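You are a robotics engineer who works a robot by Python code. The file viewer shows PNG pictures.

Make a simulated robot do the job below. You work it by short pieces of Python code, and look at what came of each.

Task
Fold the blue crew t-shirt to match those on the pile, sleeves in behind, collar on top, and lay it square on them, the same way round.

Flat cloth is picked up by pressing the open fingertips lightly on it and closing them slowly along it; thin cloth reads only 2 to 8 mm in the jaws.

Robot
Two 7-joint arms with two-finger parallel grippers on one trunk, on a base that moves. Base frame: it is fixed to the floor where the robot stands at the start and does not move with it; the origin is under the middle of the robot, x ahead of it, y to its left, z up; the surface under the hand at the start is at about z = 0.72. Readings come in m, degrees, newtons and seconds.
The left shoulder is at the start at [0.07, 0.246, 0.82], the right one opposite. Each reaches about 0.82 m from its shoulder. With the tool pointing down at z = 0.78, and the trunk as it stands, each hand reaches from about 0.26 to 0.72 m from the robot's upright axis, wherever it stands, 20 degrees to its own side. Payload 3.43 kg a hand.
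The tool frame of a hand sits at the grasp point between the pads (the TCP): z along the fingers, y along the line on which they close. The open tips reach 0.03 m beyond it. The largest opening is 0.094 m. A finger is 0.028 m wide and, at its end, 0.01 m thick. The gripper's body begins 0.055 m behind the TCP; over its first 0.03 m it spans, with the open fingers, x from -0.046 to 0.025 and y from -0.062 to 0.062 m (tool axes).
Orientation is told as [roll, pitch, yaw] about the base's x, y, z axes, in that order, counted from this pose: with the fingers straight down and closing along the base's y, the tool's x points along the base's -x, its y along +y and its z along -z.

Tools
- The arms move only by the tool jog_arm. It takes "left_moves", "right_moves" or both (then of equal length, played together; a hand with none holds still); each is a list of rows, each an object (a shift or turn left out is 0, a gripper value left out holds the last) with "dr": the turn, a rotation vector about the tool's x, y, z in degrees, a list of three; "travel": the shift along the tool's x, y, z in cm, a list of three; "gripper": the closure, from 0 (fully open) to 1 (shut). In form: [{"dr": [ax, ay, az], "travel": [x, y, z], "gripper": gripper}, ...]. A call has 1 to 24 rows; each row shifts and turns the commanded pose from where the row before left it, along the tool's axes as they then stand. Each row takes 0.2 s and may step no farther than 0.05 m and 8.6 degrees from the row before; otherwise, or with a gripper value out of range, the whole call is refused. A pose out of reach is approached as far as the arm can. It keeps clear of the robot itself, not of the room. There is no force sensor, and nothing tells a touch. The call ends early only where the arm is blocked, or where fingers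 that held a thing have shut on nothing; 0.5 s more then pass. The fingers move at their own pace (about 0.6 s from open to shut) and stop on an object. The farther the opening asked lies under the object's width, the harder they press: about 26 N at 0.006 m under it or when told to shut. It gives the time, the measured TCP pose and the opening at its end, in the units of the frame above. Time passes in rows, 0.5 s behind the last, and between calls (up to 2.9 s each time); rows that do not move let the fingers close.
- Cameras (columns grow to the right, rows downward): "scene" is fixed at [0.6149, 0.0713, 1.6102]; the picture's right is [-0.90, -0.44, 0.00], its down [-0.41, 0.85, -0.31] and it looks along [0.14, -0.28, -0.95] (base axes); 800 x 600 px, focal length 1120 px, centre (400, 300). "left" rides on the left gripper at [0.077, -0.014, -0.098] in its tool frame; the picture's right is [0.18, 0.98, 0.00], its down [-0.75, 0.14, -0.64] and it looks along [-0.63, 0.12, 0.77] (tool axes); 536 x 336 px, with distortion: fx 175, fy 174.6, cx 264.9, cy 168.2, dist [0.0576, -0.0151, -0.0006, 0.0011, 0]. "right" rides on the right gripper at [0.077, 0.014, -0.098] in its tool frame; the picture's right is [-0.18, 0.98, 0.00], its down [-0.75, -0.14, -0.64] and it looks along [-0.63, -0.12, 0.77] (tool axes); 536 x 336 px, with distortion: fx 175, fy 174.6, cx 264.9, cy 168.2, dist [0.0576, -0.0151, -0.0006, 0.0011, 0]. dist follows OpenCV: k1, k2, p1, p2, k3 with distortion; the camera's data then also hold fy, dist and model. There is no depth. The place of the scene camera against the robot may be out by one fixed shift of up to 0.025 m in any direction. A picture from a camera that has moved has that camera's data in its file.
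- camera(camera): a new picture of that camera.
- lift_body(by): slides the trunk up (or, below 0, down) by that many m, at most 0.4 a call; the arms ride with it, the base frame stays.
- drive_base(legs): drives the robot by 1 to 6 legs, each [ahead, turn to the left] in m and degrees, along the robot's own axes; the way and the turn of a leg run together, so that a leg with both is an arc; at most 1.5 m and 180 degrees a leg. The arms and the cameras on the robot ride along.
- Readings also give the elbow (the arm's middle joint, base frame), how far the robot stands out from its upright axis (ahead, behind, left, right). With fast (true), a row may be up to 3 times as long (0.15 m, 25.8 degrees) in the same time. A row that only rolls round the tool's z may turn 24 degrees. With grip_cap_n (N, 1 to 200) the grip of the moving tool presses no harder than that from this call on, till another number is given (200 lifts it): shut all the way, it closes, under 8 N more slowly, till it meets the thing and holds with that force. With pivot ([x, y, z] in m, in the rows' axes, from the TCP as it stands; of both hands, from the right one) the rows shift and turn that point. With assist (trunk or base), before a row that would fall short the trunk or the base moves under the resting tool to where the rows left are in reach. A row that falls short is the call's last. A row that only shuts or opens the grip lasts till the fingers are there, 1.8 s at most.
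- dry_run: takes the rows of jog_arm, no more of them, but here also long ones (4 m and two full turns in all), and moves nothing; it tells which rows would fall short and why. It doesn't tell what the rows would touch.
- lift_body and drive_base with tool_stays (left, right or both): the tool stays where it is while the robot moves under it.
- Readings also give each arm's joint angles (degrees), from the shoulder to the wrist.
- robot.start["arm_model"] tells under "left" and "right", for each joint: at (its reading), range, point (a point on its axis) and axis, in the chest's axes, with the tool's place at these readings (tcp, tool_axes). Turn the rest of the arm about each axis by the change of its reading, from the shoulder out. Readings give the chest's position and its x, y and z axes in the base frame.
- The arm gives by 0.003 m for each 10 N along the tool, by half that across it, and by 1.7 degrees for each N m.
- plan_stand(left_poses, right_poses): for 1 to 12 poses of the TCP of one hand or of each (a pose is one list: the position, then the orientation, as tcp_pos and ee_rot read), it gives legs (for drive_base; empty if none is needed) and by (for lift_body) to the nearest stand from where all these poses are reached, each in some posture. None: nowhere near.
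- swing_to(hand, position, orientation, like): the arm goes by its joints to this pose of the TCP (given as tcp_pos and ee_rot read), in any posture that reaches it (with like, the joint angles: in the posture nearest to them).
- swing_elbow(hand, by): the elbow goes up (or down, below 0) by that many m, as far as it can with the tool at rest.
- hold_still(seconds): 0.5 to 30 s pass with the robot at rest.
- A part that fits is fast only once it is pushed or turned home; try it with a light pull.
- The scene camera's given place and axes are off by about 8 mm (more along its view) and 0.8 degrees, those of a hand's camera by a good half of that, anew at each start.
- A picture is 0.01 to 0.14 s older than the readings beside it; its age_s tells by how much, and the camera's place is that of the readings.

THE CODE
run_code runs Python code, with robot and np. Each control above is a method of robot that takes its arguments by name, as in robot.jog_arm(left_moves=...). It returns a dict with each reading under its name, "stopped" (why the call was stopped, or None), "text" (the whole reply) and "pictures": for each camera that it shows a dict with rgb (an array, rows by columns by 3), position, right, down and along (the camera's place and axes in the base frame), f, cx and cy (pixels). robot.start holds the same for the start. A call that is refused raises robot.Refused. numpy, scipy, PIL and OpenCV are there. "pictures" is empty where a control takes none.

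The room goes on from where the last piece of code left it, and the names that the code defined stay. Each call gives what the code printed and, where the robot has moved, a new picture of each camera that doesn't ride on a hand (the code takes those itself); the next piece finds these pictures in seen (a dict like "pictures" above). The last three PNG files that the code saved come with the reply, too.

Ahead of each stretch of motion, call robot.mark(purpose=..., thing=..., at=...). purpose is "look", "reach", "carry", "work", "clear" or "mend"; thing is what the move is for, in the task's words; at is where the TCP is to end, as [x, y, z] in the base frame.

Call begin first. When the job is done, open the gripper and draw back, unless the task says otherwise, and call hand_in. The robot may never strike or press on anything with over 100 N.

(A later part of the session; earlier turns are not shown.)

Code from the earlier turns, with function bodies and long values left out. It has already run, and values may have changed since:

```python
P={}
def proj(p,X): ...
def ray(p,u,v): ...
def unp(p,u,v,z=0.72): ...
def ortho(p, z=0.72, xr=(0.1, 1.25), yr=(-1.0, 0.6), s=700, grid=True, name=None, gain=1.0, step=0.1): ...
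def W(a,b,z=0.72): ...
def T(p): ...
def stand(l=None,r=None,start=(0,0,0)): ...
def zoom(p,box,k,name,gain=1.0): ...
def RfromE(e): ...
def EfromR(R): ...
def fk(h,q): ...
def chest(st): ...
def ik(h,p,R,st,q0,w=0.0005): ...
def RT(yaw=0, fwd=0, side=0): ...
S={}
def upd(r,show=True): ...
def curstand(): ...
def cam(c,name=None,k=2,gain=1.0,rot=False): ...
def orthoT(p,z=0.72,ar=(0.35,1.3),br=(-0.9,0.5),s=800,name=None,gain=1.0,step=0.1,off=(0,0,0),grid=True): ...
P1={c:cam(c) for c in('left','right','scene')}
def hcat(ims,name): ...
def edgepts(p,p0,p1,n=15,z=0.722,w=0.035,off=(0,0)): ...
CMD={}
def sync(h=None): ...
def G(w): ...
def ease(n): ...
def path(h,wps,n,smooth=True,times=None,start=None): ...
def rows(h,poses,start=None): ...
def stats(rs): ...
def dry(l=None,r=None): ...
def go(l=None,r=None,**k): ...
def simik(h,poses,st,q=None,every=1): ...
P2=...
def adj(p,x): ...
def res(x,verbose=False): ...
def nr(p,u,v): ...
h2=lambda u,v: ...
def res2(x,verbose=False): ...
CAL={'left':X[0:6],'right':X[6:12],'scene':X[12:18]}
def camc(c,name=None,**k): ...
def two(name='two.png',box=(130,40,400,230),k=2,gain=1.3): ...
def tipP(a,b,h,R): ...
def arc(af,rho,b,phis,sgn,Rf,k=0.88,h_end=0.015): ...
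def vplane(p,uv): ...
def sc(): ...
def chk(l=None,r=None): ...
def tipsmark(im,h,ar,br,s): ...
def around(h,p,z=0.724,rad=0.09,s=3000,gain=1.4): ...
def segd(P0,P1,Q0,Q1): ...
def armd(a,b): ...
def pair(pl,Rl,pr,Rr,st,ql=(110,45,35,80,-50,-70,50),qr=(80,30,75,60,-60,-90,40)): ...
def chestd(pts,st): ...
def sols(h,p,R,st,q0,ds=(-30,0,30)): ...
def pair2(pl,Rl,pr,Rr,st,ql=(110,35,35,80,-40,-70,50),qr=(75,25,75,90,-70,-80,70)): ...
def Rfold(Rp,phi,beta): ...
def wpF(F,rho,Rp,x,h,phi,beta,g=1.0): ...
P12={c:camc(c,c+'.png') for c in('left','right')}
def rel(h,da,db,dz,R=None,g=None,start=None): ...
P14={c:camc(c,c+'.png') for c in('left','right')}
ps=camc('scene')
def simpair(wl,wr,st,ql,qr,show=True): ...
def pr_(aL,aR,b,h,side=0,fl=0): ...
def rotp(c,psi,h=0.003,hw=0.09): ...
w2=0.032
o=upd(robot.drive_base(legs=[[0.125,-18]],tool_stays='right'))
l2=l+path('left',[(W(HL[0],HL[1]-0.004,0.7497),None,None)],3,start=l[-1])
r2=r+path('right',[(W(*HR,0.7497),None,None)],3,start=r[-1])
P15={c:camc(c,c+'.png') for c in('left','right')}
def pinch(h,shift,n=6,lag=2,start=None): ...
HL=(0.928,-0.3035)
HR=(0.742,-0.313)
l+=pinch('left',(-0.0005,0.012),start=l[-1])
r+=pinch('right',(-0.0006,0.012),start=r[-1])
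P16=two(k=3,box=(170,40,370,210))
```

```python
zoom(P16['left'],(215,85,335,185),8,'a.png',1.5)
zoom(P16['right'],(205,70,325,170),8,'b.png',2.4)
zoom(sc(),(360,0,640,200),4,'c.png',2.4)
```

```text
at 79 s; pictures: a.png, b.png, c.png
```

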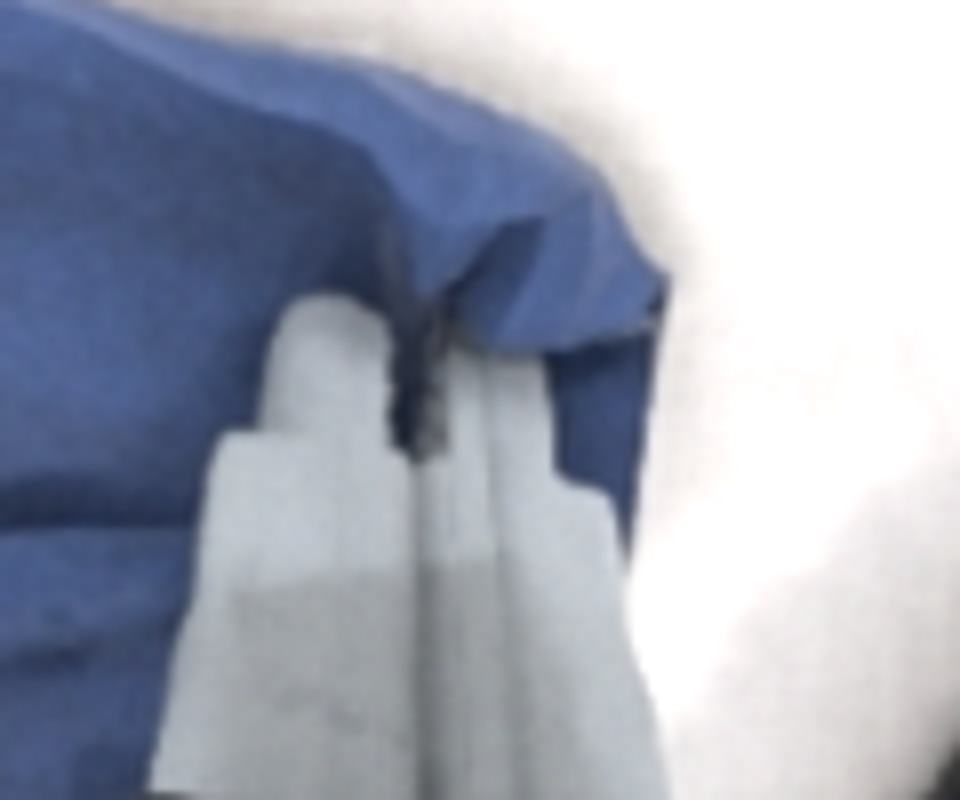

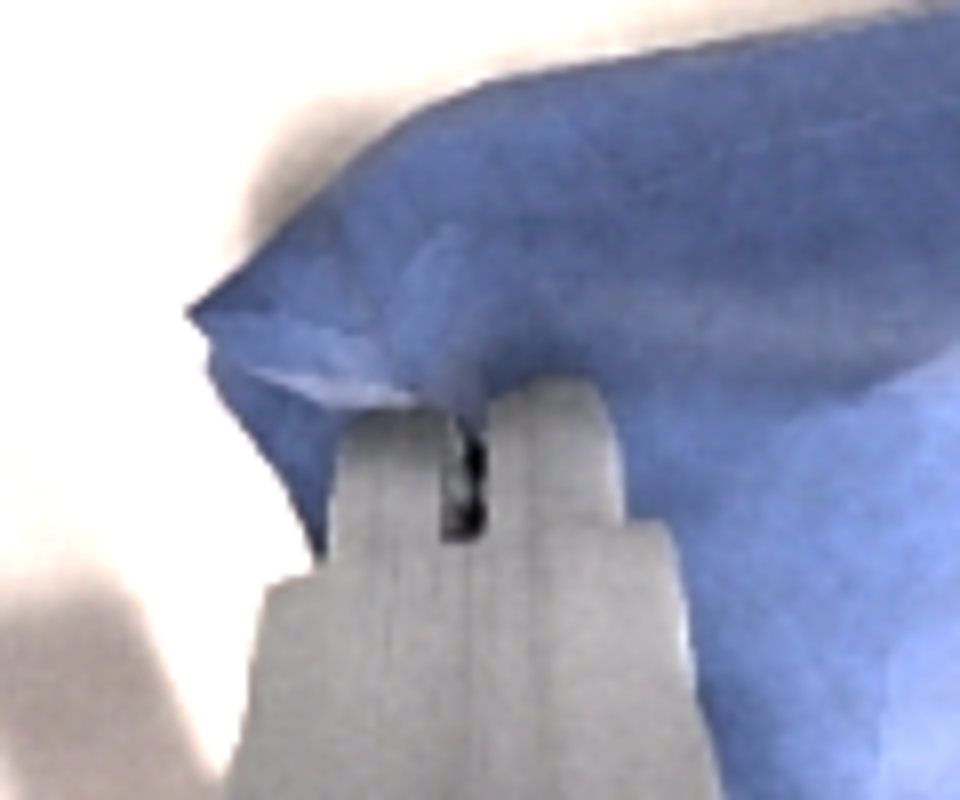

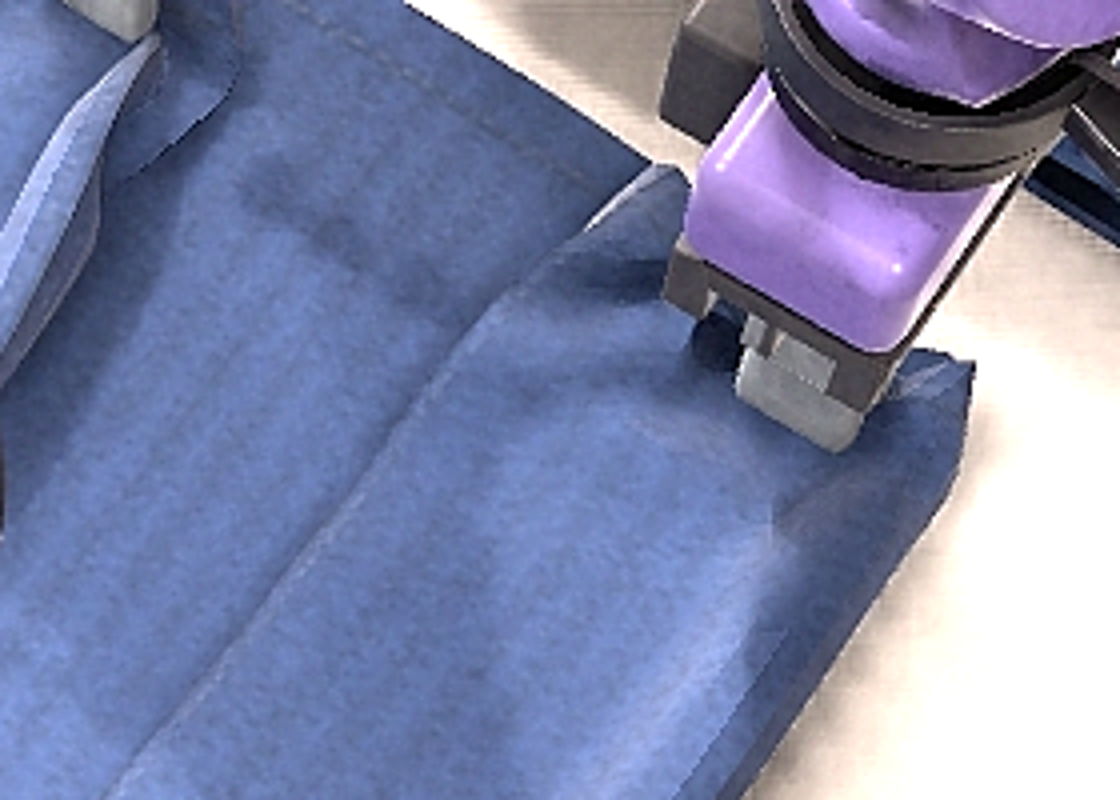

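```python
robot.mark(purpose='mend',thing='grip on the hem of the blue crew t-shirt, which missed the bottom layers',at=list(W(0.928,-0.291,0.753)))
w3=0.044
RLh=RT(-178,0,4);RRh=RT(3,0,4)
cl=(0.928,-0.289-w3/2); cr=(0.742,-0.299-w3/2)
l=path('left',[(tipP(0.9275,-0.293,0.007,RLh),None,None),(tipP(*cl,0.007,RLh),RLh,G(w3))],4,times=[1,4],smooth=False)
r=path('right',[(tipP(0.7415,-0.302,0.007,RRh),None,None),(tipP(*cr,0.007,RRh),RRh,G(w3))],4,times=[1,4],smooth=False)
l+=path('left',[(tipP(*cl,-0.0018,RLh),RLh,None)],3,start=l[-1]); r+=path('right',[(tipP(*cr,-0.0018,RRh),RRh,None)],3,start=r[-1])
assert chk(l,r)
go(l,r)
P17=two(k=4,box=(200,70,340,180),gain=1.7)
```

```text
left hand would fall short: row 4, 6 (row 4: joint 2 at its end (1 is at the shoulder); short by 0.006 m and 1.0 degrees; the last pose is in reach with the trunk moved by -0.05 m; with assist the robot looks for a place from which the rows are in reach) [(0.91, 1.33), (0.89, 1.33)]
Traceback (most recent call last):
  File "code40", line 9, in <module>
    assert chk(l,r)
           ~~~^^^^^
AssertionError
at 79 s; pictures: scene
```

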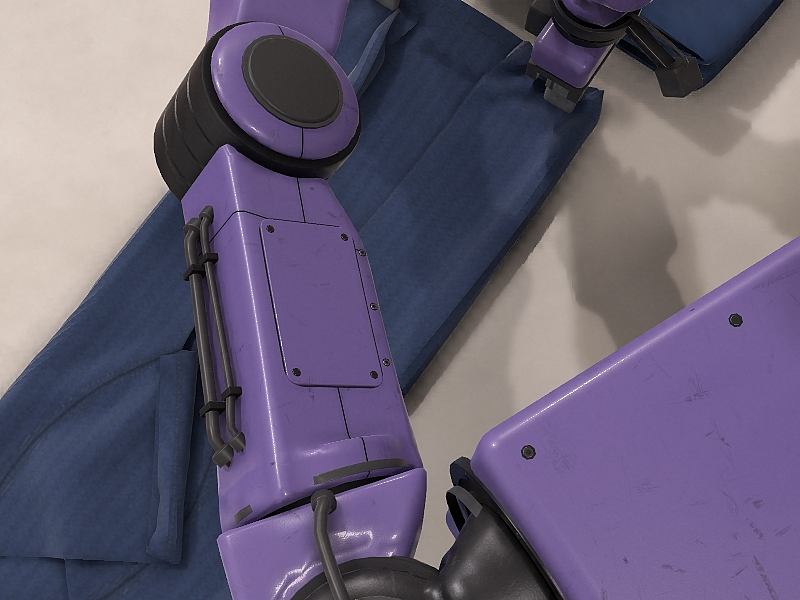

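```python
def regrip(side,fwd,w3,aL=0.928):
    RLh=RT(-178,fwd,side);RRh=RT(3,0,4)
    cl=(aL,-0.288-w3/2); cr=(0.742,-0.299-0.044/2)
    l=path('left',[(tipP(0.9275,-0.293,0.007,RLh),None,None),(tipP(*cl,0.007,RLh),RLh,G(w3))],4,times=[1,4],smooth=False)
    r=path('right',[(tipP(0.7415,-0.302,0.007,RRh),None,None),(tipP(*cr,0.007,RRh),RRh,G(0.044))],4,times=[1,4],smooth=False)
    l+=path('left',[(tipP(*cl,-0.0018,RLh),RLh,None)],3,start=l[-1]); r+=path('right',[(tipP(*cr,-0.0018,RRh),RRh,None)],3,start=r[-1])
    return l,r
for a in[(3.5,0,0.042),(3.5,2,0.042),(3,2,0.042),(3.5,2,0.042,0.923),(3.5,4,0.042)]:
    print(a,end=' ');chk(*regrip(*a))
```

```text
(3.5, 0, 0.042) left hand would fall short: row 4, 6 (row 4: the arm would meet the robot's body; short by 0.004 m and 1.0 degrees; the last pose is in reach with the trunk moved by -0.05 m; with assist the robot looks for a place from which the rows are in reach) [(0.9, 1.17), (0.89, 1.33)]
(3.5, 2, 0.042) left hand would fall short: row 6 (row 6: the arm would meet the robot's body; short by 0.004 m and 0.0 degrees; the last pose is in reach with the trunk moved by -0.05 m; with assist the robot looks for a place from which the rows are in reach) [(0.9, 1.34), (0.89, 1.33)]
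(3, 2, 0.042) every row is in reach [(0.89, 1.2), (0.89, 1.33)]
(3.5, 2, 0.042, 0.923) left hand would fall short: row 6 (row 6: the arm would meet the robot's body; short by 0.004 m and 0.0 degrees; another posture of the arm reaches the last pose; with assist the robot looks for a place from which the rows are in reach) [(0.9, 1.34), (0.89, 1.33)]
(3.5, 4, 0.042) every row is in reach [(0.92, 1.77), (0.89, 1.33)]
at 79 s; pictures: scene
```

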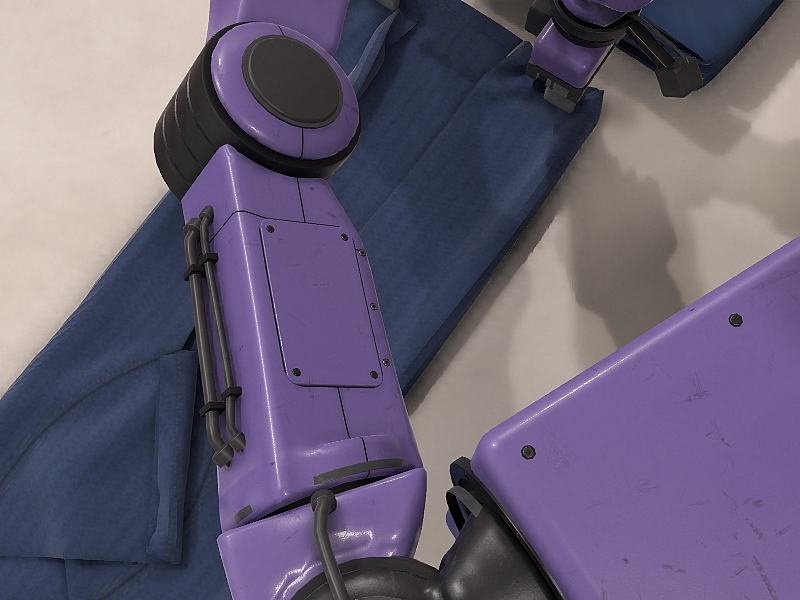

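```python
l,r=regrip(3,2,0.042)
assert chk(l,r)
go(l,r)
P17=two(k=4,box=(200,70,340,180),gain=1.7)
```

```text
every row is in reach [(0.89, 1.2), (0.89, 1.33)]
t 81.4 stopped None
left T [ 0.9268 -0.3099  0.7545] rot [-2.9, 2.3, 171.6] open 0.0426 q [77.9, -22.5, 72.9, 22.1, -58.6, -91.9, -82.8] elb [ 0.77 -0.03  1.03]
right T [ 0.7421 -0.3223  0.7527] rot [3.9, -0.2, -7.4] open 0.0437 q [79.6, 53.9, 75.7, 117.8, -79.6, -83.4, 65.6] elb [ 0.5  -0.54  1.05]
stand [  0.43   -0.015 -21.863   0.269]
left err mm [-0.1  0.7  4.4] deg [-0.   0.2  0. ]
right err mm [0.1 0.8 2.6] deg [0.1 0.  0.1]
at 81 s; pictures: scene, two.png
```

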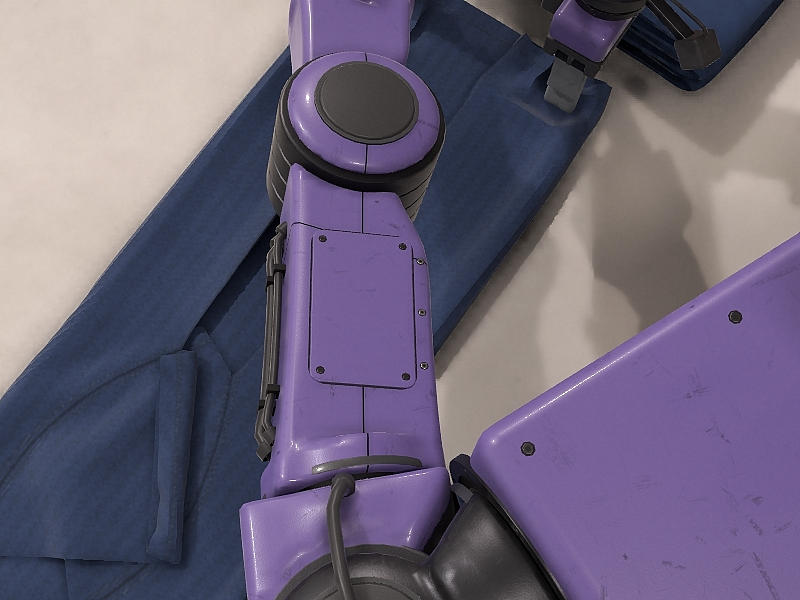

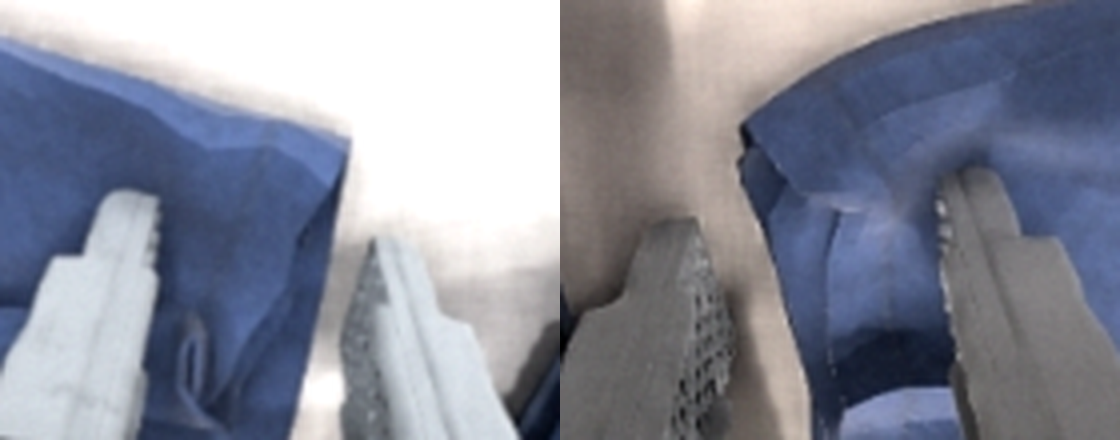

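```python
def pinch2(h,c0,shift,yaw,fwd,s0,s1,hh,n=7,lag=2):
    g=CMD[h][2]; out=[]
    for i in range(1,n+lag+2):
        f=min(1,i/n); fg=float(np.clip((i-lag)/n,0,1)); R=RT(yaw,fwd,s0+(s1-s0)*f**1.3)
        out.append((tipP(c0[0]+shift[0]*f,c0[1]+shift[1]*f,hh+0.0003*max(0,i-n),R),R,g+(1-g)*fg))
    return out
l=pinch2('left',(0.928,-0.309),(-0.0006,0.018),-178,2,3,7.5,-0.0018)
r=pinch2('right',(0.742,-0.321),(-0.001,0.018),3,0,4,7.5,-0.0018)
assert chk(l,r)
go(l,r)
P18=two(k=4,box=(200,70,340,180),gain=1.7)
zoom(sc(),(360,0,640,200),4,'c.png',2.4)
```

```text
every row is in reach [(0.24, 0.82), (0.24, 0.64)]
t 88.9 stopped None
left T [ 0.9253 -0.2946  0.7553] rot [-7.3, 2.2, 171.5] open 0.0072 q [78.3, -21.9, 71.9, 23.5, -56.8, -96.9, -79.8] elb [ 0.77 -0.03  1.03]
right T [ 0.7411 -0.3063  0.7534] rot [7.5, -0.8, -7.5] open 0.0046 q [78.0, 53.8, 77.3, 118.4, -78.9, -81.0, 64.4] elb [ 0.5  -0.54  1.04]
stand [  0.43   -0.015 -21.86    0.269]
left err mm [-1.1  0.3  4.5] deg [-0.1 -0.   0.1]
right err mm [0.1 0.6 2.6] deg [-0.  -0.4  0.1]
at 89 s; pictures: scene, two.png, c.png
```

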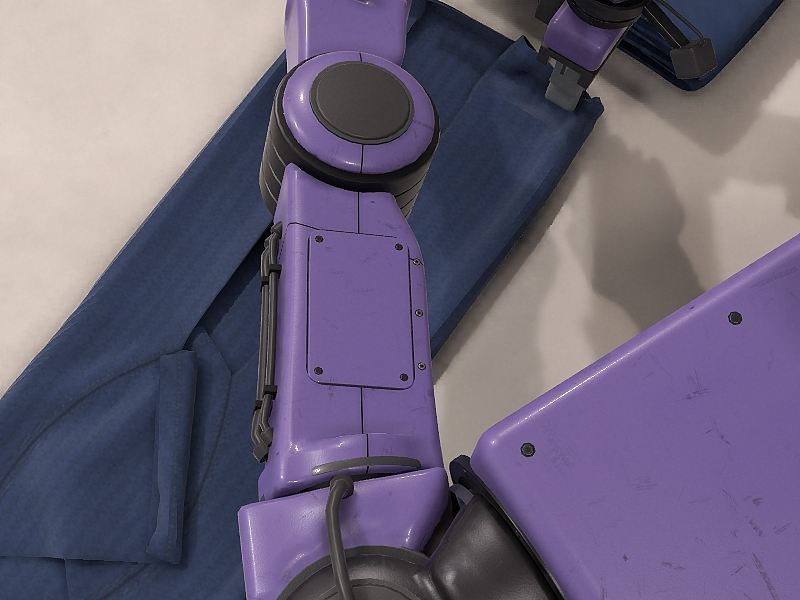

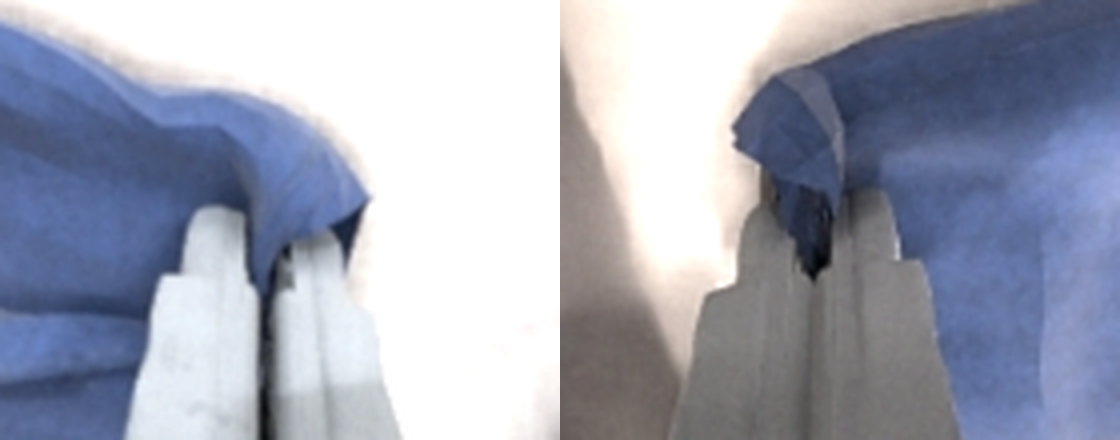

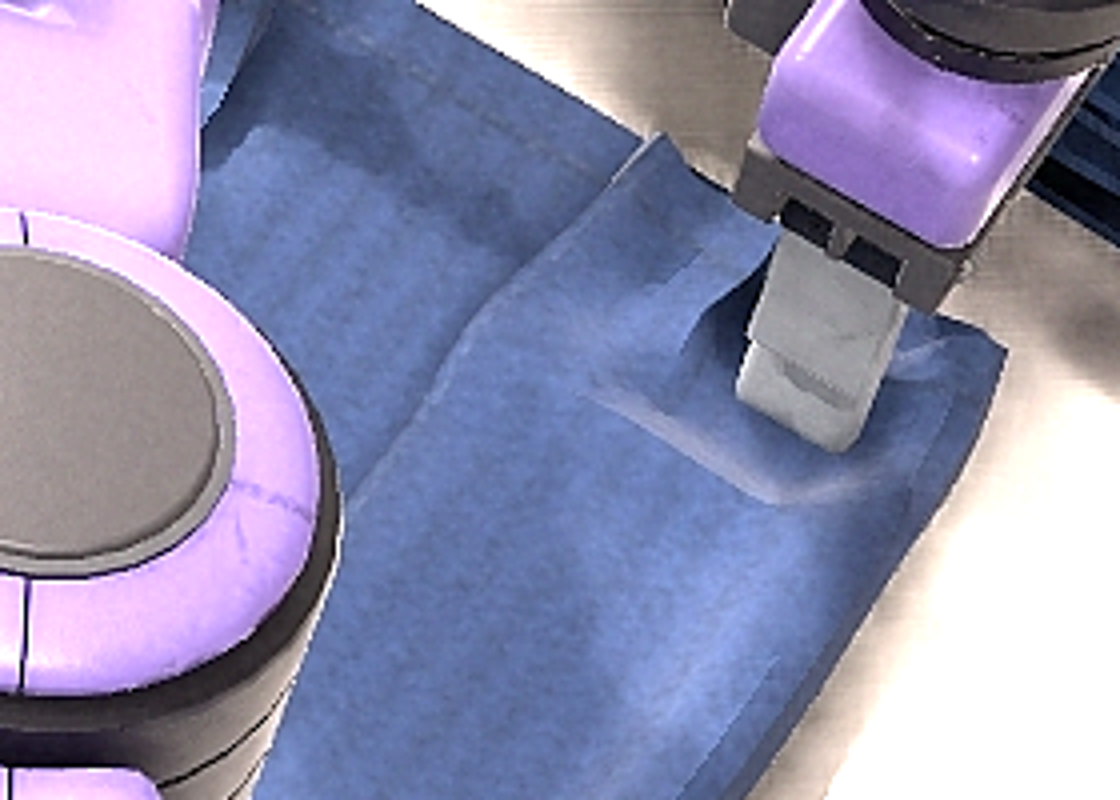

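```python
robot.mark(purpose='work',thing='hem of the blue crew t-shirt, folded up to the collar',at=list(W(0.92,0.14,0.78)))
def hp(aL,aR,b,h,side=0,fl=0,yaw=2,db=0.008):
    Rl=RT(yaw-180,fl,side);Rr=RT(yaw,0,side); return (tipP(aL,b+db/2,h,Rl),Rl,1.0),(tipP(aR,b-db/2,h,Rr),Rr,1.0)
w=[hp(0.927,0.741,-0.285,0.10,3,0,db=0.01)]
l=path('left',[x[0] for x in w],6);r=path('right',[x[1] for x in w],6)
assert chk(l,r)
go(l,r)
P19={c:camc(c,c+'.png',gain=1.4) for c in('left','right')}
```

```text
every row is in reach [(2.08, 1.0), (2.08, 0.94)]
t 90.7 stopped None
left T [ 0.9262 -0.2809  0.8554] rot [-2.8, 0.3, 171.6] open 0.0057 q [89.6, -5.2, 81.0, 52.1, -53.3, -103.1, -67.1] elb [0.83 0.03 1.08]
right T [ 0.7405 -0.2913  0.8519] rot [3.0, -0.2, -8.1] open 0.0046 q [91.5, 52.5, 79.4, 125.3, -64.2, -95.1, 77.5] elb [ 0.51 -0.54  1.09]
stand [  0.431  -0.015 -21.86    0.272]
left err mm [-0.8  0.6  3.4] deg [-0.2  0.2  0.1]
right err mm [-0.5  0.3 -0.1] deg [-0.  -0.1 -0.2]
at 91 s; pictures: scene, left.png, right.png
```

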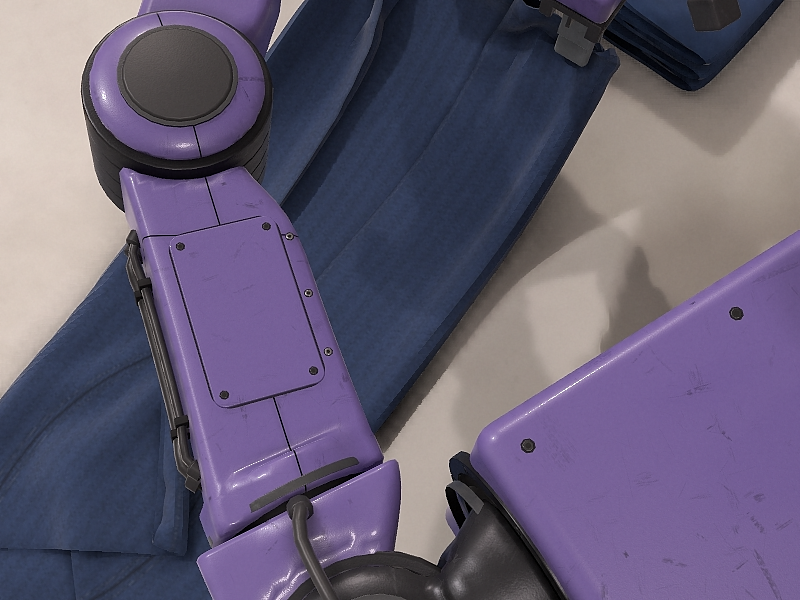

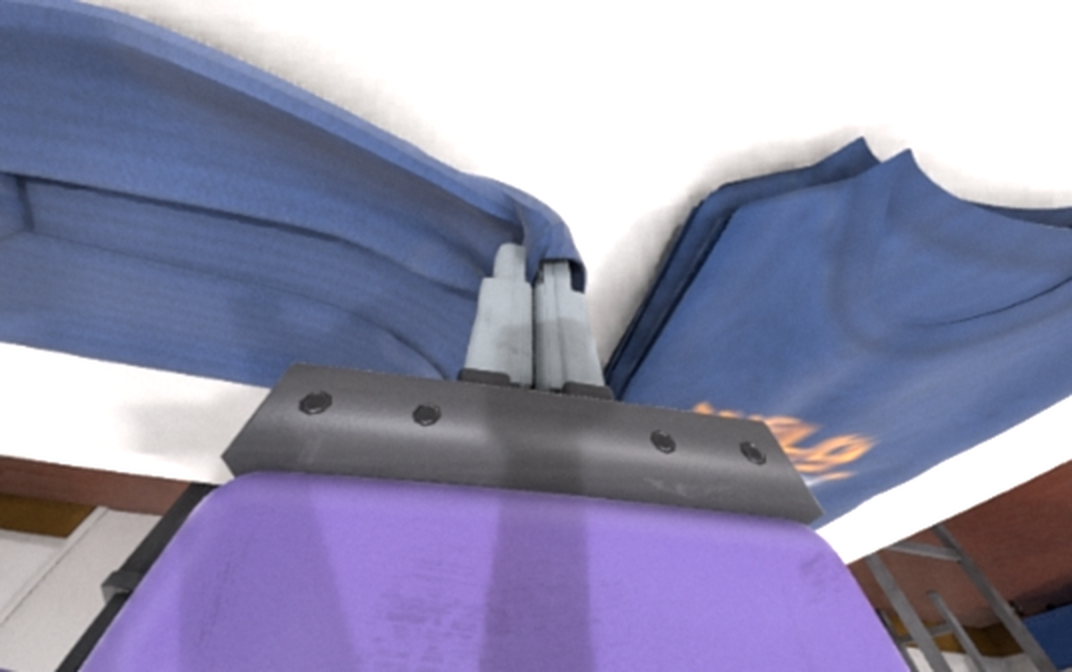

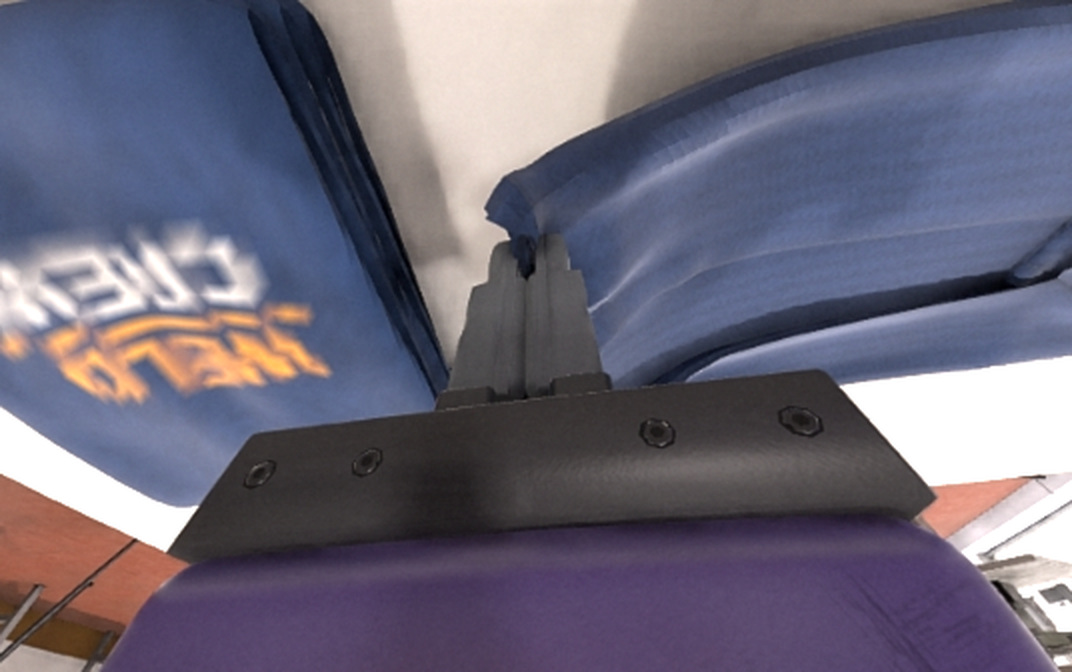

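```python
sync('left')
w=[hp(0.927,0.741,-0.29,0.22,0,-5,db=0.01),hp(0.927,0.741,-0.29,0.345,0,-12,db=0.01)]
l=path('left',[x[0] for x in w],11);r=path('right',[x[1] for x in w],11)
assert chk(l,r)
go(l,r)
P20={c:camc(c,c+'.png',gain=1.2) for c in('left','right')}
ps=camc('scene');
hcat([orthoT(P20['left'],z=0.727,ar=(0.6,1.05),br=(-0.3,0.3),s=1000,step=0.05,gain=1.3),orthoT(ps,z=0.727,ar=(0.6,1.05),br=(-0.3,0.3),s=1000,step=0.05,gain=1.6)],'a.png')
```

```text
left hand would fall short: row 10, 11 (row 10: the arm is stretched; short by 0.019 m and 1.0 degrees; the last pose is in reach with the trunk moved by 0.05 m; with assist the robot looks for a place from which the rows are in reach) [(2.73, 1.51), (2.78, 0.68)]
Traceback (most recent call last):
  File "code45", line 5, in <module>
    assert chk(l,r)
           ~~~^^^^^
AssertionError
at 91 s; pictures: scene
```

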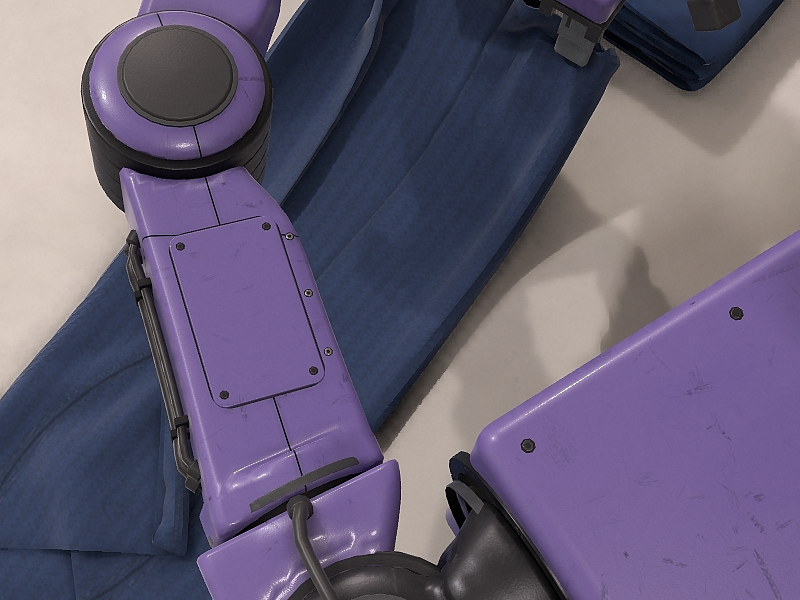

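```python
w=[hp(0.927,0.741,-0.29,0.22,-5,0,db=0.01),hp(0.927,0.741,-0.29,0.345,-12,0,db=0.01)]
l=path('left',[x[0] for x in w],11);r=path('right',[x[1] for x in w],11)
assert chk(l,r)
go(l,r)
P20={c:camc(c,c+'.png',gain=1.2) for c in('left','right')}
ps=camc('scene');
hcat([orthoT(P20['left'],z=0.727,ar=(0.6,1.05),br=(-0.3,0.3),s=1000,step=0.05,gain=1.3),orthoT(ps,z=0.727,ar=(0.6,1.05),br=(-0.3,0.3),s=1000,step=0.05,gain=1.6)],'a.png')
```

```text
every row is in reach [(2.73, 1.8), (2.77, 1.81)]
t 93.7 stopped None
left T [ 0.9281 -0.2805  1.0958] rot [11.7, -0.7, 171.6] open 0.0057 q [109.9, 1.7, 93.8, 55.0, -35.3, -114.2, -62.2] elb [0.83 0.07 1.19]
right T [ 0.741  -0.2887  1.0961] rot [-12.0, 0.3, -8.2] open 0.0046 q [130.6, 40.6, 81.4, 114.7, -15.7, -129.7, 94.6] elb [ 0.51 -0.49  1.24]
stand [  0.431  -0.015 -21.86    0.269]
left err mm [ 1.1 -1.7 -0.5] deg [ 0.3 -0.3 -0. ]
right err mm [-0.   0.1 -0.2] deg [ 0.  -0.1 -0.1]
at 94 s; pictures: scene, left.png, right.png, a.png
```

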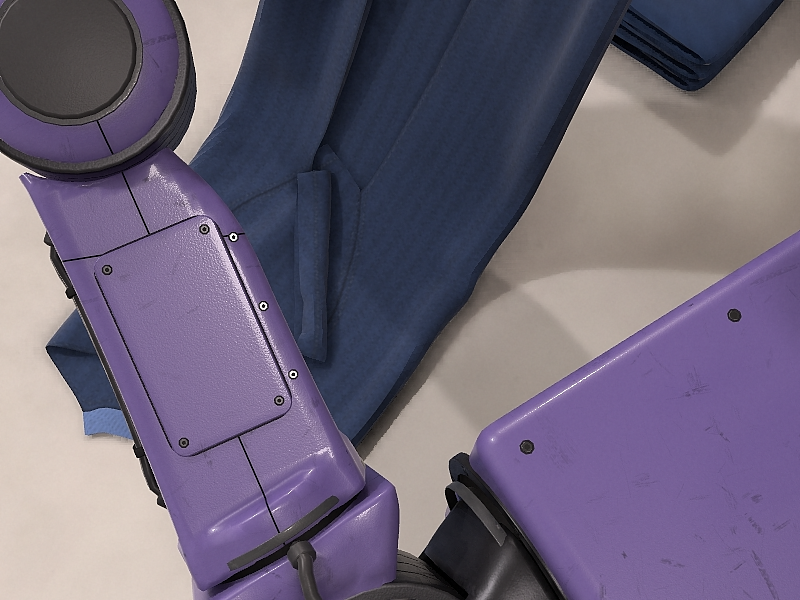

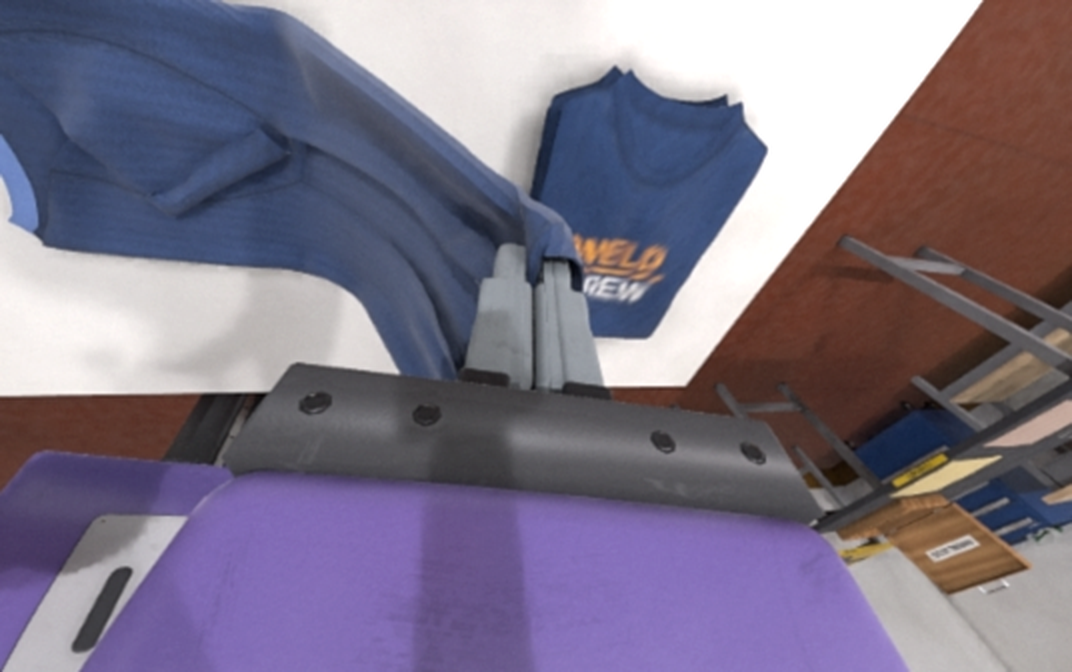

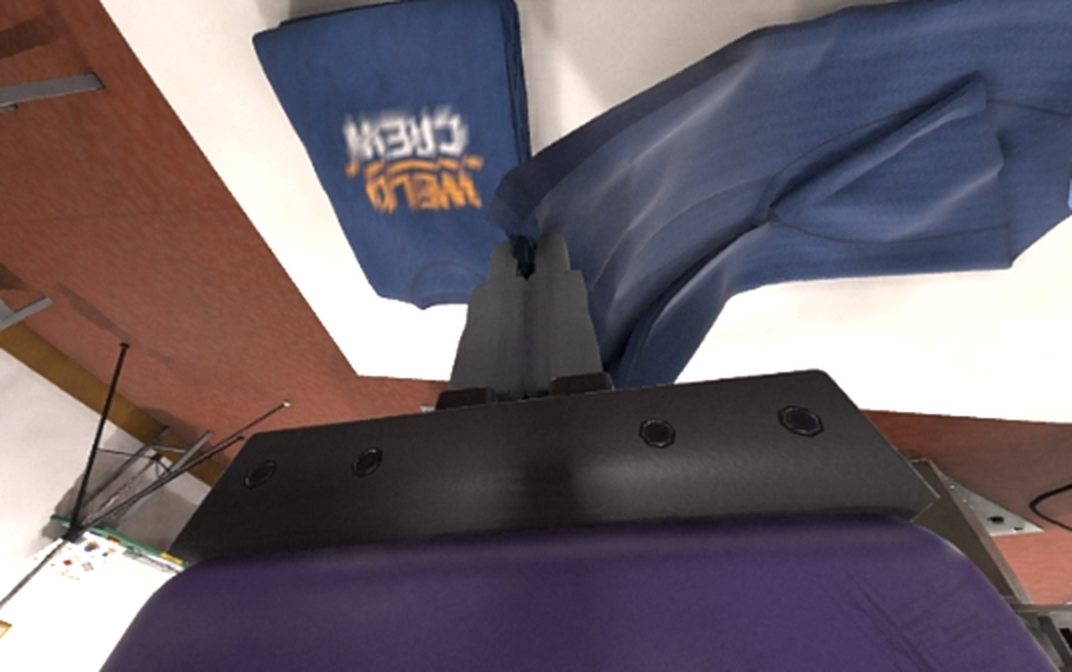

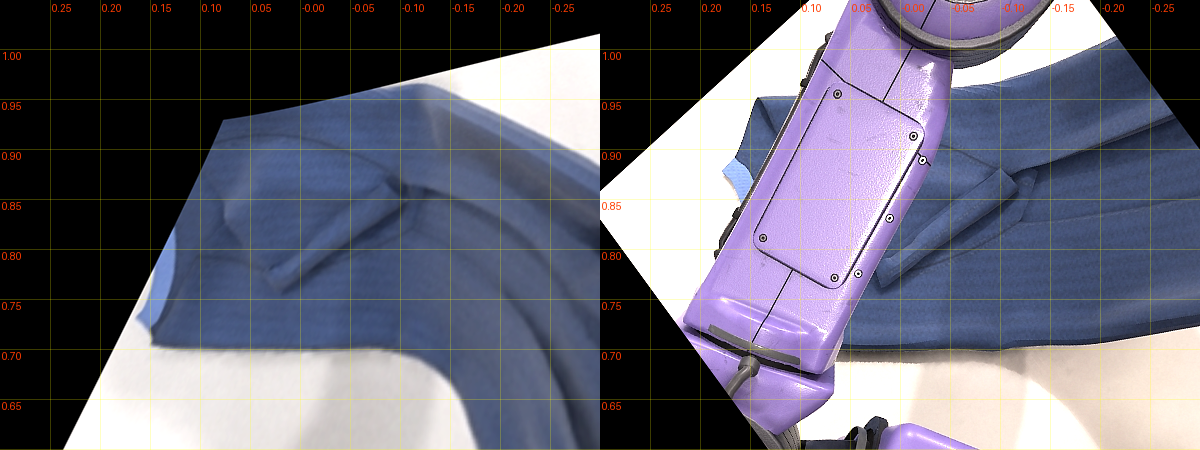

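```python
def tri(obs):
    M=np.zeros((3,3));v=np.zeros(3);rs=[]
    for p,uv in obs:
        d=ray(p,*uv);d/=np.linalg.norm(d);Q=np.eye(3)-np.outer(d,d);M+=Q;v+=Q@p['position'];rs.append((Q,p['position']))
    x=np.linalg.solve(M,v); return T(x).round(4),[round(float(np.linalg.norm(Q@(x-c)))*1000,1) for Q,c in rs]
L20,R20=P20['left'],P20['right'];R1c=adj(P1['right'],CAL['right']);R0c=adj(P['right'],CAL['right'])
print('near right',tri([(L20,h2(648,338)),(R20,h2(254,37)),(R1c,h2(236,215)),(R0c,h2(98,366))]))
print('far right',tri([(L20,h2(767,149)),(R20,h2(381,296))]))
print('neck right',tri([(L20,h2(741,103)),(R20,h2(421,309))]))
print('neck left',tri([(L20,h2(631,70)),(P19['left'],h2(909,149)),(P15['left'],h2(979,188))]))
print('far left',tri([(L20,h2(564,107)),(P19['left'],h2(735,210)),(P15['left'],h2(745,270))]))
print('near left',tri([(P2r:=adj(P2['right'],CAL['right']),h2(274,42)),(sc(),(706,63)),(R1c,h2(412,194))]))
kw=dict(ar=(0.58,1.02),br=(-0.68,-0.33),s=1500,step=0.05,gain=1.4)
hcat([orthoT(L20,z=0.772,**kw),orthoT(R20,z=0.772,**kw)],'a.png')
```

```text
near right (array([ 0.6406, -0.6425,  0.7673]), [3.8, 1.9, 2.1, 0.9])
far right (array([ 0.9598, -0.6514,  0.7687]), [1.6, 1.6])
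neck right (array([ 0.9954, -0.5965,  0.7543]), [0.4, 0.4])
neck left (array([ 0.999 , -0.4482,  0.7558]), [1.0, 0.5, 0.5])
far left (array([ 0.9569, -0.385 ,  0.762 ]), [1.9, 1.3, 1.5])
near left (array([ 0.6534, -0.3741,  0.7661]), [1.3, 1.5, 2.0])
at 94 s; pictures: a.png
```

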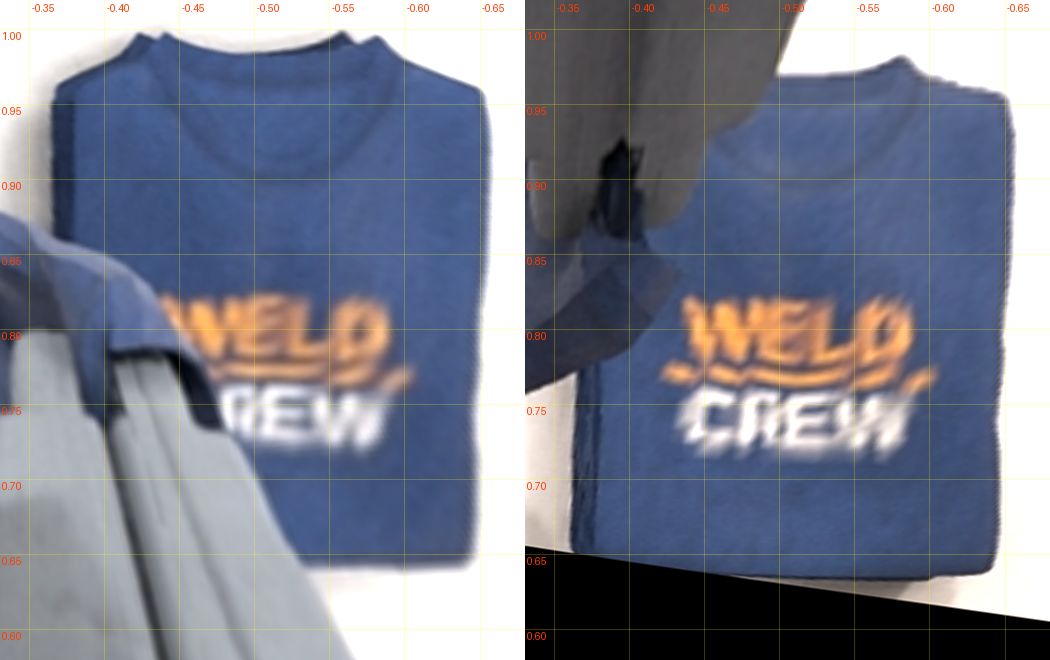

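```python
stB=[0.275,0.02,-2,0.27]
w2_=[hp(0.921,0.735,-0.05,0.20,-18,0,db=0.004),hp(0.919,0.733,0.05,0.10,-20,0,db=0.0),hp(0.918,0.732,0.128,0.035,-20,0,db=-0.002),hp(0.918,0.732,0.075,0.0,0,0,db=-0.002)]
ql,qr=simpair([x[0][:2] for x in w2_],[x[1][:2] for x in w2_],stB,S['left_joint angles'],S['right_joint angles'])
seq=[rotp(np.array(c),p,hw=0.08) for c,p in[((0.79,0.075),30),((0.76,0.05),60),((0.74,0.01),90)]]
ql,qr=simpair([s[0] for s in seq],[s[1] for s in seq],stB,ql,qr)
seq=[((tipP(a,0.12,h,RT(-90,t)),RT(-90,t)),(tipP(a,-0.09,h,RT(90,t)),RT(90,t))) for a,h,t in[(0.47,0.0,0),(0.45,0.05,25),(0.42,0.05,50),(0.39,0.02,70),(0.39,-0.005,85),(0.44,0,85),(0.47,0.12,60)]]
_=simpair([s[0] for s in seq],[s[1] for s in seq],[0.0,0.025,-2,0.27],ql,qr)
w=[hp(0.925,0.739,-0.19,0.32,-14,0,db=0.008),hp(0.921,0.735,-0.05,0.20,-18,0,db=0.004)]
l=path('left',[x[0] for x in w],13);r=path('right',[x[1] for x in w],13)
assert chk(l,r)
go(l,r)
```

```text
[ 0.92 -0.04  0.95] [  93.   -6.   94.   29.  -46. -100. -110.] 0 | [ 0.74 -0.04  0.95] [ 113.   15.   72.   94.  -35. -116.  108.] 0 d0.10 c0.22 0.23
[0.92 0.06 0.85] [  83.   17.   92.   53.  -53.  -88. -117.] 0 | [0.73 0.06 0.85] [ 100.   -7.   69.   74.  -43. -111.  109.] 0 d0.10 c0.25 0.22
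[0.92 0.14 0.79] [  76.   25.   92.   55.  -56.  -83. -127.] 0 | [0.73 0.14 0.79] [  72.  -21.   89.   50.  -68. -127.  113.] 7 d0.10 c0.26 0.18
[0.92 0.07 0.75] [  78.    2.   83.   35.  -64.  -90. -116.] 0 | [0.73 0.08 0.75] [  64.    5.   96.   79.  -82. -107.  103.] 0 d0.10 c0.22 0.21
[0.86 0.12 0.76] [ 83.  23.  75.  70. -65. -85. -75.] 0 | [0.72 0.04 0.76] [  62.   13.   97.   89.  -82. -109.   77.] 0 d0.16 c0.26 0.22
[0.8  0.12 0.76] [ 88.  30.  69.  88. -68. -80. -36.] 0 | [ 0.72 -0.02  0.76] [  60.   23.  100.   97.  -82. -110.   45.] 0 d0.16 c0.27 0.23
[0.74 0.09 0.76] [ 92.  29.  64. 100. -71. -77.   5.] 0 | [ 0.74 -0.07  0.76] [  58.   30.  104.   98.  -82. -110.    8.] 0 d0.16 c0.26 0.24
[0.47 0.12 0.75] [ 92.  33.  63. 101. -72. -76.   2.] 0 | [ 0.47 -0.09  0.75] [  57.   33.  105.   98.  -82. -109.    5.] 0 d0.21 c0.26 0.24
[0.44 0.12 0.8 ] [  95.   41.   63.  126. -104.  -83.   32.] 0 | [ 0.44 -0.09  0.8 ] [  54.   43.  104.  124. -108. -107.   18.] 0 d0.21 c0.21 0.19
[0.4  0.12 0.79] [  84.   38.   56.  137. -134. -109.   63.] 0 | [ 0.4  -0.09  0.79] [  47.   47.   90.  136. -150. -105.   32.] 0 d0.21 c0.13 0.13
[0.36 0.12 0.75] [  64.   33.   51.  128. -156. -134.   79.] 0 | [ 0.36 -0.09  0.75] [  65.   34.   50.  128. -162. -126.   74.] 0 d0.21 c0.15 0.15
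[0.36 0.12 0.72] [  55.   27.   47.  113. -162. -146.   93.] 0 | [ 0.36 -0.09  0.72] [  61.   25.   42.  113. -162. -143.   94.] 0 d0.21 c0.19 0.19
[0.41 0.12 0.72] [  64.   25.   45.  111. -161. -137.   91.] 0 | [ 0.41 -0.09  0.72] [  68.   22.   41.  110. -161. -134.   92.] 0 d0.21 c0.20 0.20
[0.44 0.12 0.86] [  90.   41.   60.  137. -135. -110.   59.] 0 | [ 0.44 -0.09  0.86] [  98.   37.   54.  136. -136. -103.   59.] 0 d0.21 c0.15 0.15
every row is in reach [(2.7, 0.6), (2.74, 0.6)]
t 97.7 stopped None
left T [ 0.9211 -0.039   0.9513] rot [17.7, -0.7, 171.7] open 0.0057 q [93.1, 59.6, 93.8, 117.5, -54.8, -92.7, -70.5] elb [0.83 0.34 1.1 ]
right T [ 0.7349 -0.0428  0.9508] rot [-17.7, 0.4, -8.5] open 0.0046 q [120.7, -8.0, 79.5, 102.6, -30.8, -106.8, 113.6] elb [ 0.66 -0.3   1.23]
stand [  0.431  -0.015 -21.86    0.27 ]
left err mm [ 0.1 -0.3  0.8] deg [ 0.3 -0.  -0.1]
right err mm [-0.1 -0.1  0.3] deg [-0.3 -0.2  0.2]
at 98 s; pictures: scene
```

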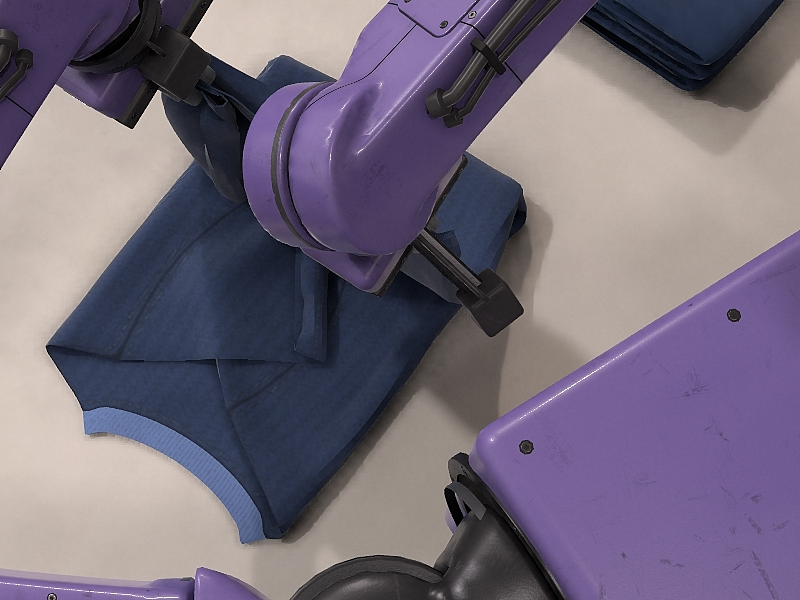

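```python
ps=sc()
for n,uv,z in[('near neck',(240,543),0.724),('far neck',(87,433),0.724),('near corner',(282,538),0.729),('far corner',(47,347),0.727),('near edge',(400,395),0.73),('fold near',(525,205),0.74),('fold far',(283,57),0.74)]: print(n,T(unp(ps,*uv,z)).round(3))
w2_=[hp(0.921,0.735,-0.05,0.20,-18,0,db=0.004),hp(0.919,0.733,0.05,0.10,-15,0,db=0.0),hp(0.918,0.732,0.128,0.035,-12,0,db=-0.002),hp(0.918,0.732,0.14,0.07,-5,0,db=-0.002),hp(0.91,0.74,0.075,0.0,0,0,db=-0.002)]
for stB in([0.43,-0.015,-8,0.27],[0.39,-0.005,-5,0.27],[0.40,-0.008,0,0.27]):
    print(stB);_=simpair([x[0][:2] for x in w2_],[x[1][:2] for x in w2_],stB,S['left_joint angles'],S['right_joint angles'])
l=path('left',[x[0] for x in w2_[1:3]],9);r=path('right',[x[1] for x in w2_[1:3]],9); chk(l,r)
```

```text
near neck [0.728 0.172 0.724]
far neck [0.88  0.177 0.724]
near corner [0.703 0.15  0.729]
far corner [0.952 0.142 0.727]
near edge [0.696 0.006 0.73 ]
fold near [ 0.706 -0.186  0.74 ]
fold far [ 0.956 -0.176  0.74 ]
[0.43, -0.015, -8, 0.27]
[ 0.92 -0.04  0.95] [ 92.  37.  94. 103. -55. -93. -77.] 0 | [ 0.74 -0.04  0.95] [ 124.    5.   75.  113.  -29. -104.  121.] 0 d0.18 c0.27 0.16
[0.92 0.06 0.85] [ 82.  52.  90. 111. -66. -86. -88.] 0 | [0.73 0.06 0.85] [110. -16.  70.  95. -41. -94. 121.] 0 d0.16 c0.27 0.15
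[0.92 0.13 0.79] [ 75.  62.  87. 111. -73. -80. -99.] 0 | [0.73 0.14 0.79] [  61.  -21.   89.   78.  -70. -133.  137.] 7 d0.16 c0.28 0.14
[0.92 0.14 0.82] [ 82.  61.  86. 113. -68. -92. -90.] 0 | [0.73 0.14 0.82] [  62.  -21.   94.   82.  -70. -132.  137.] 0 d0.15 c0.28 0.14
[0.91 0.07 0.75] [ 77.  44.  82. 105. -78. -90. -81.] 0 | [0.74 0.08 0.75] [  53.   -3.   93.   95.  -86. -120.  126.] 0 d0.16 c0.26 0.17
[0.39, -0.005, -5, 0.27]
[ 0.92 -0.04  0.95] [ 91.  27.  95.  88. -53. -95. -83.] 0 | [ 0.74 -0.04  0.95] [ 122.   10.   72.  111.  -31. -105.  117.] 0 d0.17 c0.27 0.19
[0.92 0.06 0.85] [ 82.  42.  92.  97. -63. -88. -93.] 0 | [0.73 0.06 0.85] [108. -10.  68.  94. -42. -96. 118.] 0 d0.15 c0.28 0.20
[0.92 0.13 0.79] [  75.   50.   90.   98.  -69.  -83. -102.] 0 | [0.73 0.14 0.79] [  85.  -21.   74.   74.  -57. -106.  122.] 0 d0.14 c0.29 0.19
[0.92 0.14 0.82] [ 82.  49.  88.  99. -66. -94. -95.] 0 | [0.73 0.14 0.82] [  87.  -17.   79.   80.  -59. -102.  122.] 0 d0.14 c0.29 0.19
[0.91 0.07 0.75] [ 77.  34.  83.  91. -75. -91. -87.] 0 | [0.74 0.08 0.75] [ 80.  -1.  75.  93. -75. -90. 117.] 0 d0.15 c0.27 0.21
[0.4, -0.008, 0, 0.27]
[ 0.92 -0.04  0.95] [ 91.  20.  95.  84. -53. -95. -85.] 0 | [ 0.74 -0.04  0.95] [ 125.   14.   70.  116.  -30. -104.  121.] 0 d0.16 c0.26 0.19
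[0.92 0.06 0.85] [ 82.  35.  92.  94. -63. -89. -94.] 0 | [0.73 0.06 0.85] [110.  -6.  67.  99. -43. -94. 122.] 0 d0.15 c0.27 0.20
[0.92 0.13 0.79] [  76.   43.   90.   95.  -69.  -85. -103.] 0 | [0.73 0.14 0.79] [ 99. -20.  64.  80. -48. -89. 119.] 0 d0.14 c0.28 0.20
[0.92 0.14 0.82] [ 82.  42.  87.  96. -65. -94. -96.] 0 | [0.73 0.14 0.82] [102. -15.  69.  86. -51. -86. 119.] 0 d0.14 c0.28 0.20
[0.91 0.07 0.75] [ 77.  28.  83.  88. -74. -91. -89.] 0 | [0.74 0.08 0.75] [ 96.  -2.  62.  99. -69. -72. 117.] 0 d0.14 c0.26 0.21
right hand would fall short: row 5, 6, 7, 8, 9 (row 5: the arm would meet the robot's body; short by 0.007 m and 0.0 degrees; no clear posture reaches the last pose from here; it does with the tool turned by [30.0, -4.0, 0.0] degrees about the base axes; with assist the robot looks for a place from which the rows are in reach) [(3.29, 0.94), (3.35, 0.94)]
at 98 s; pictures: scene
```

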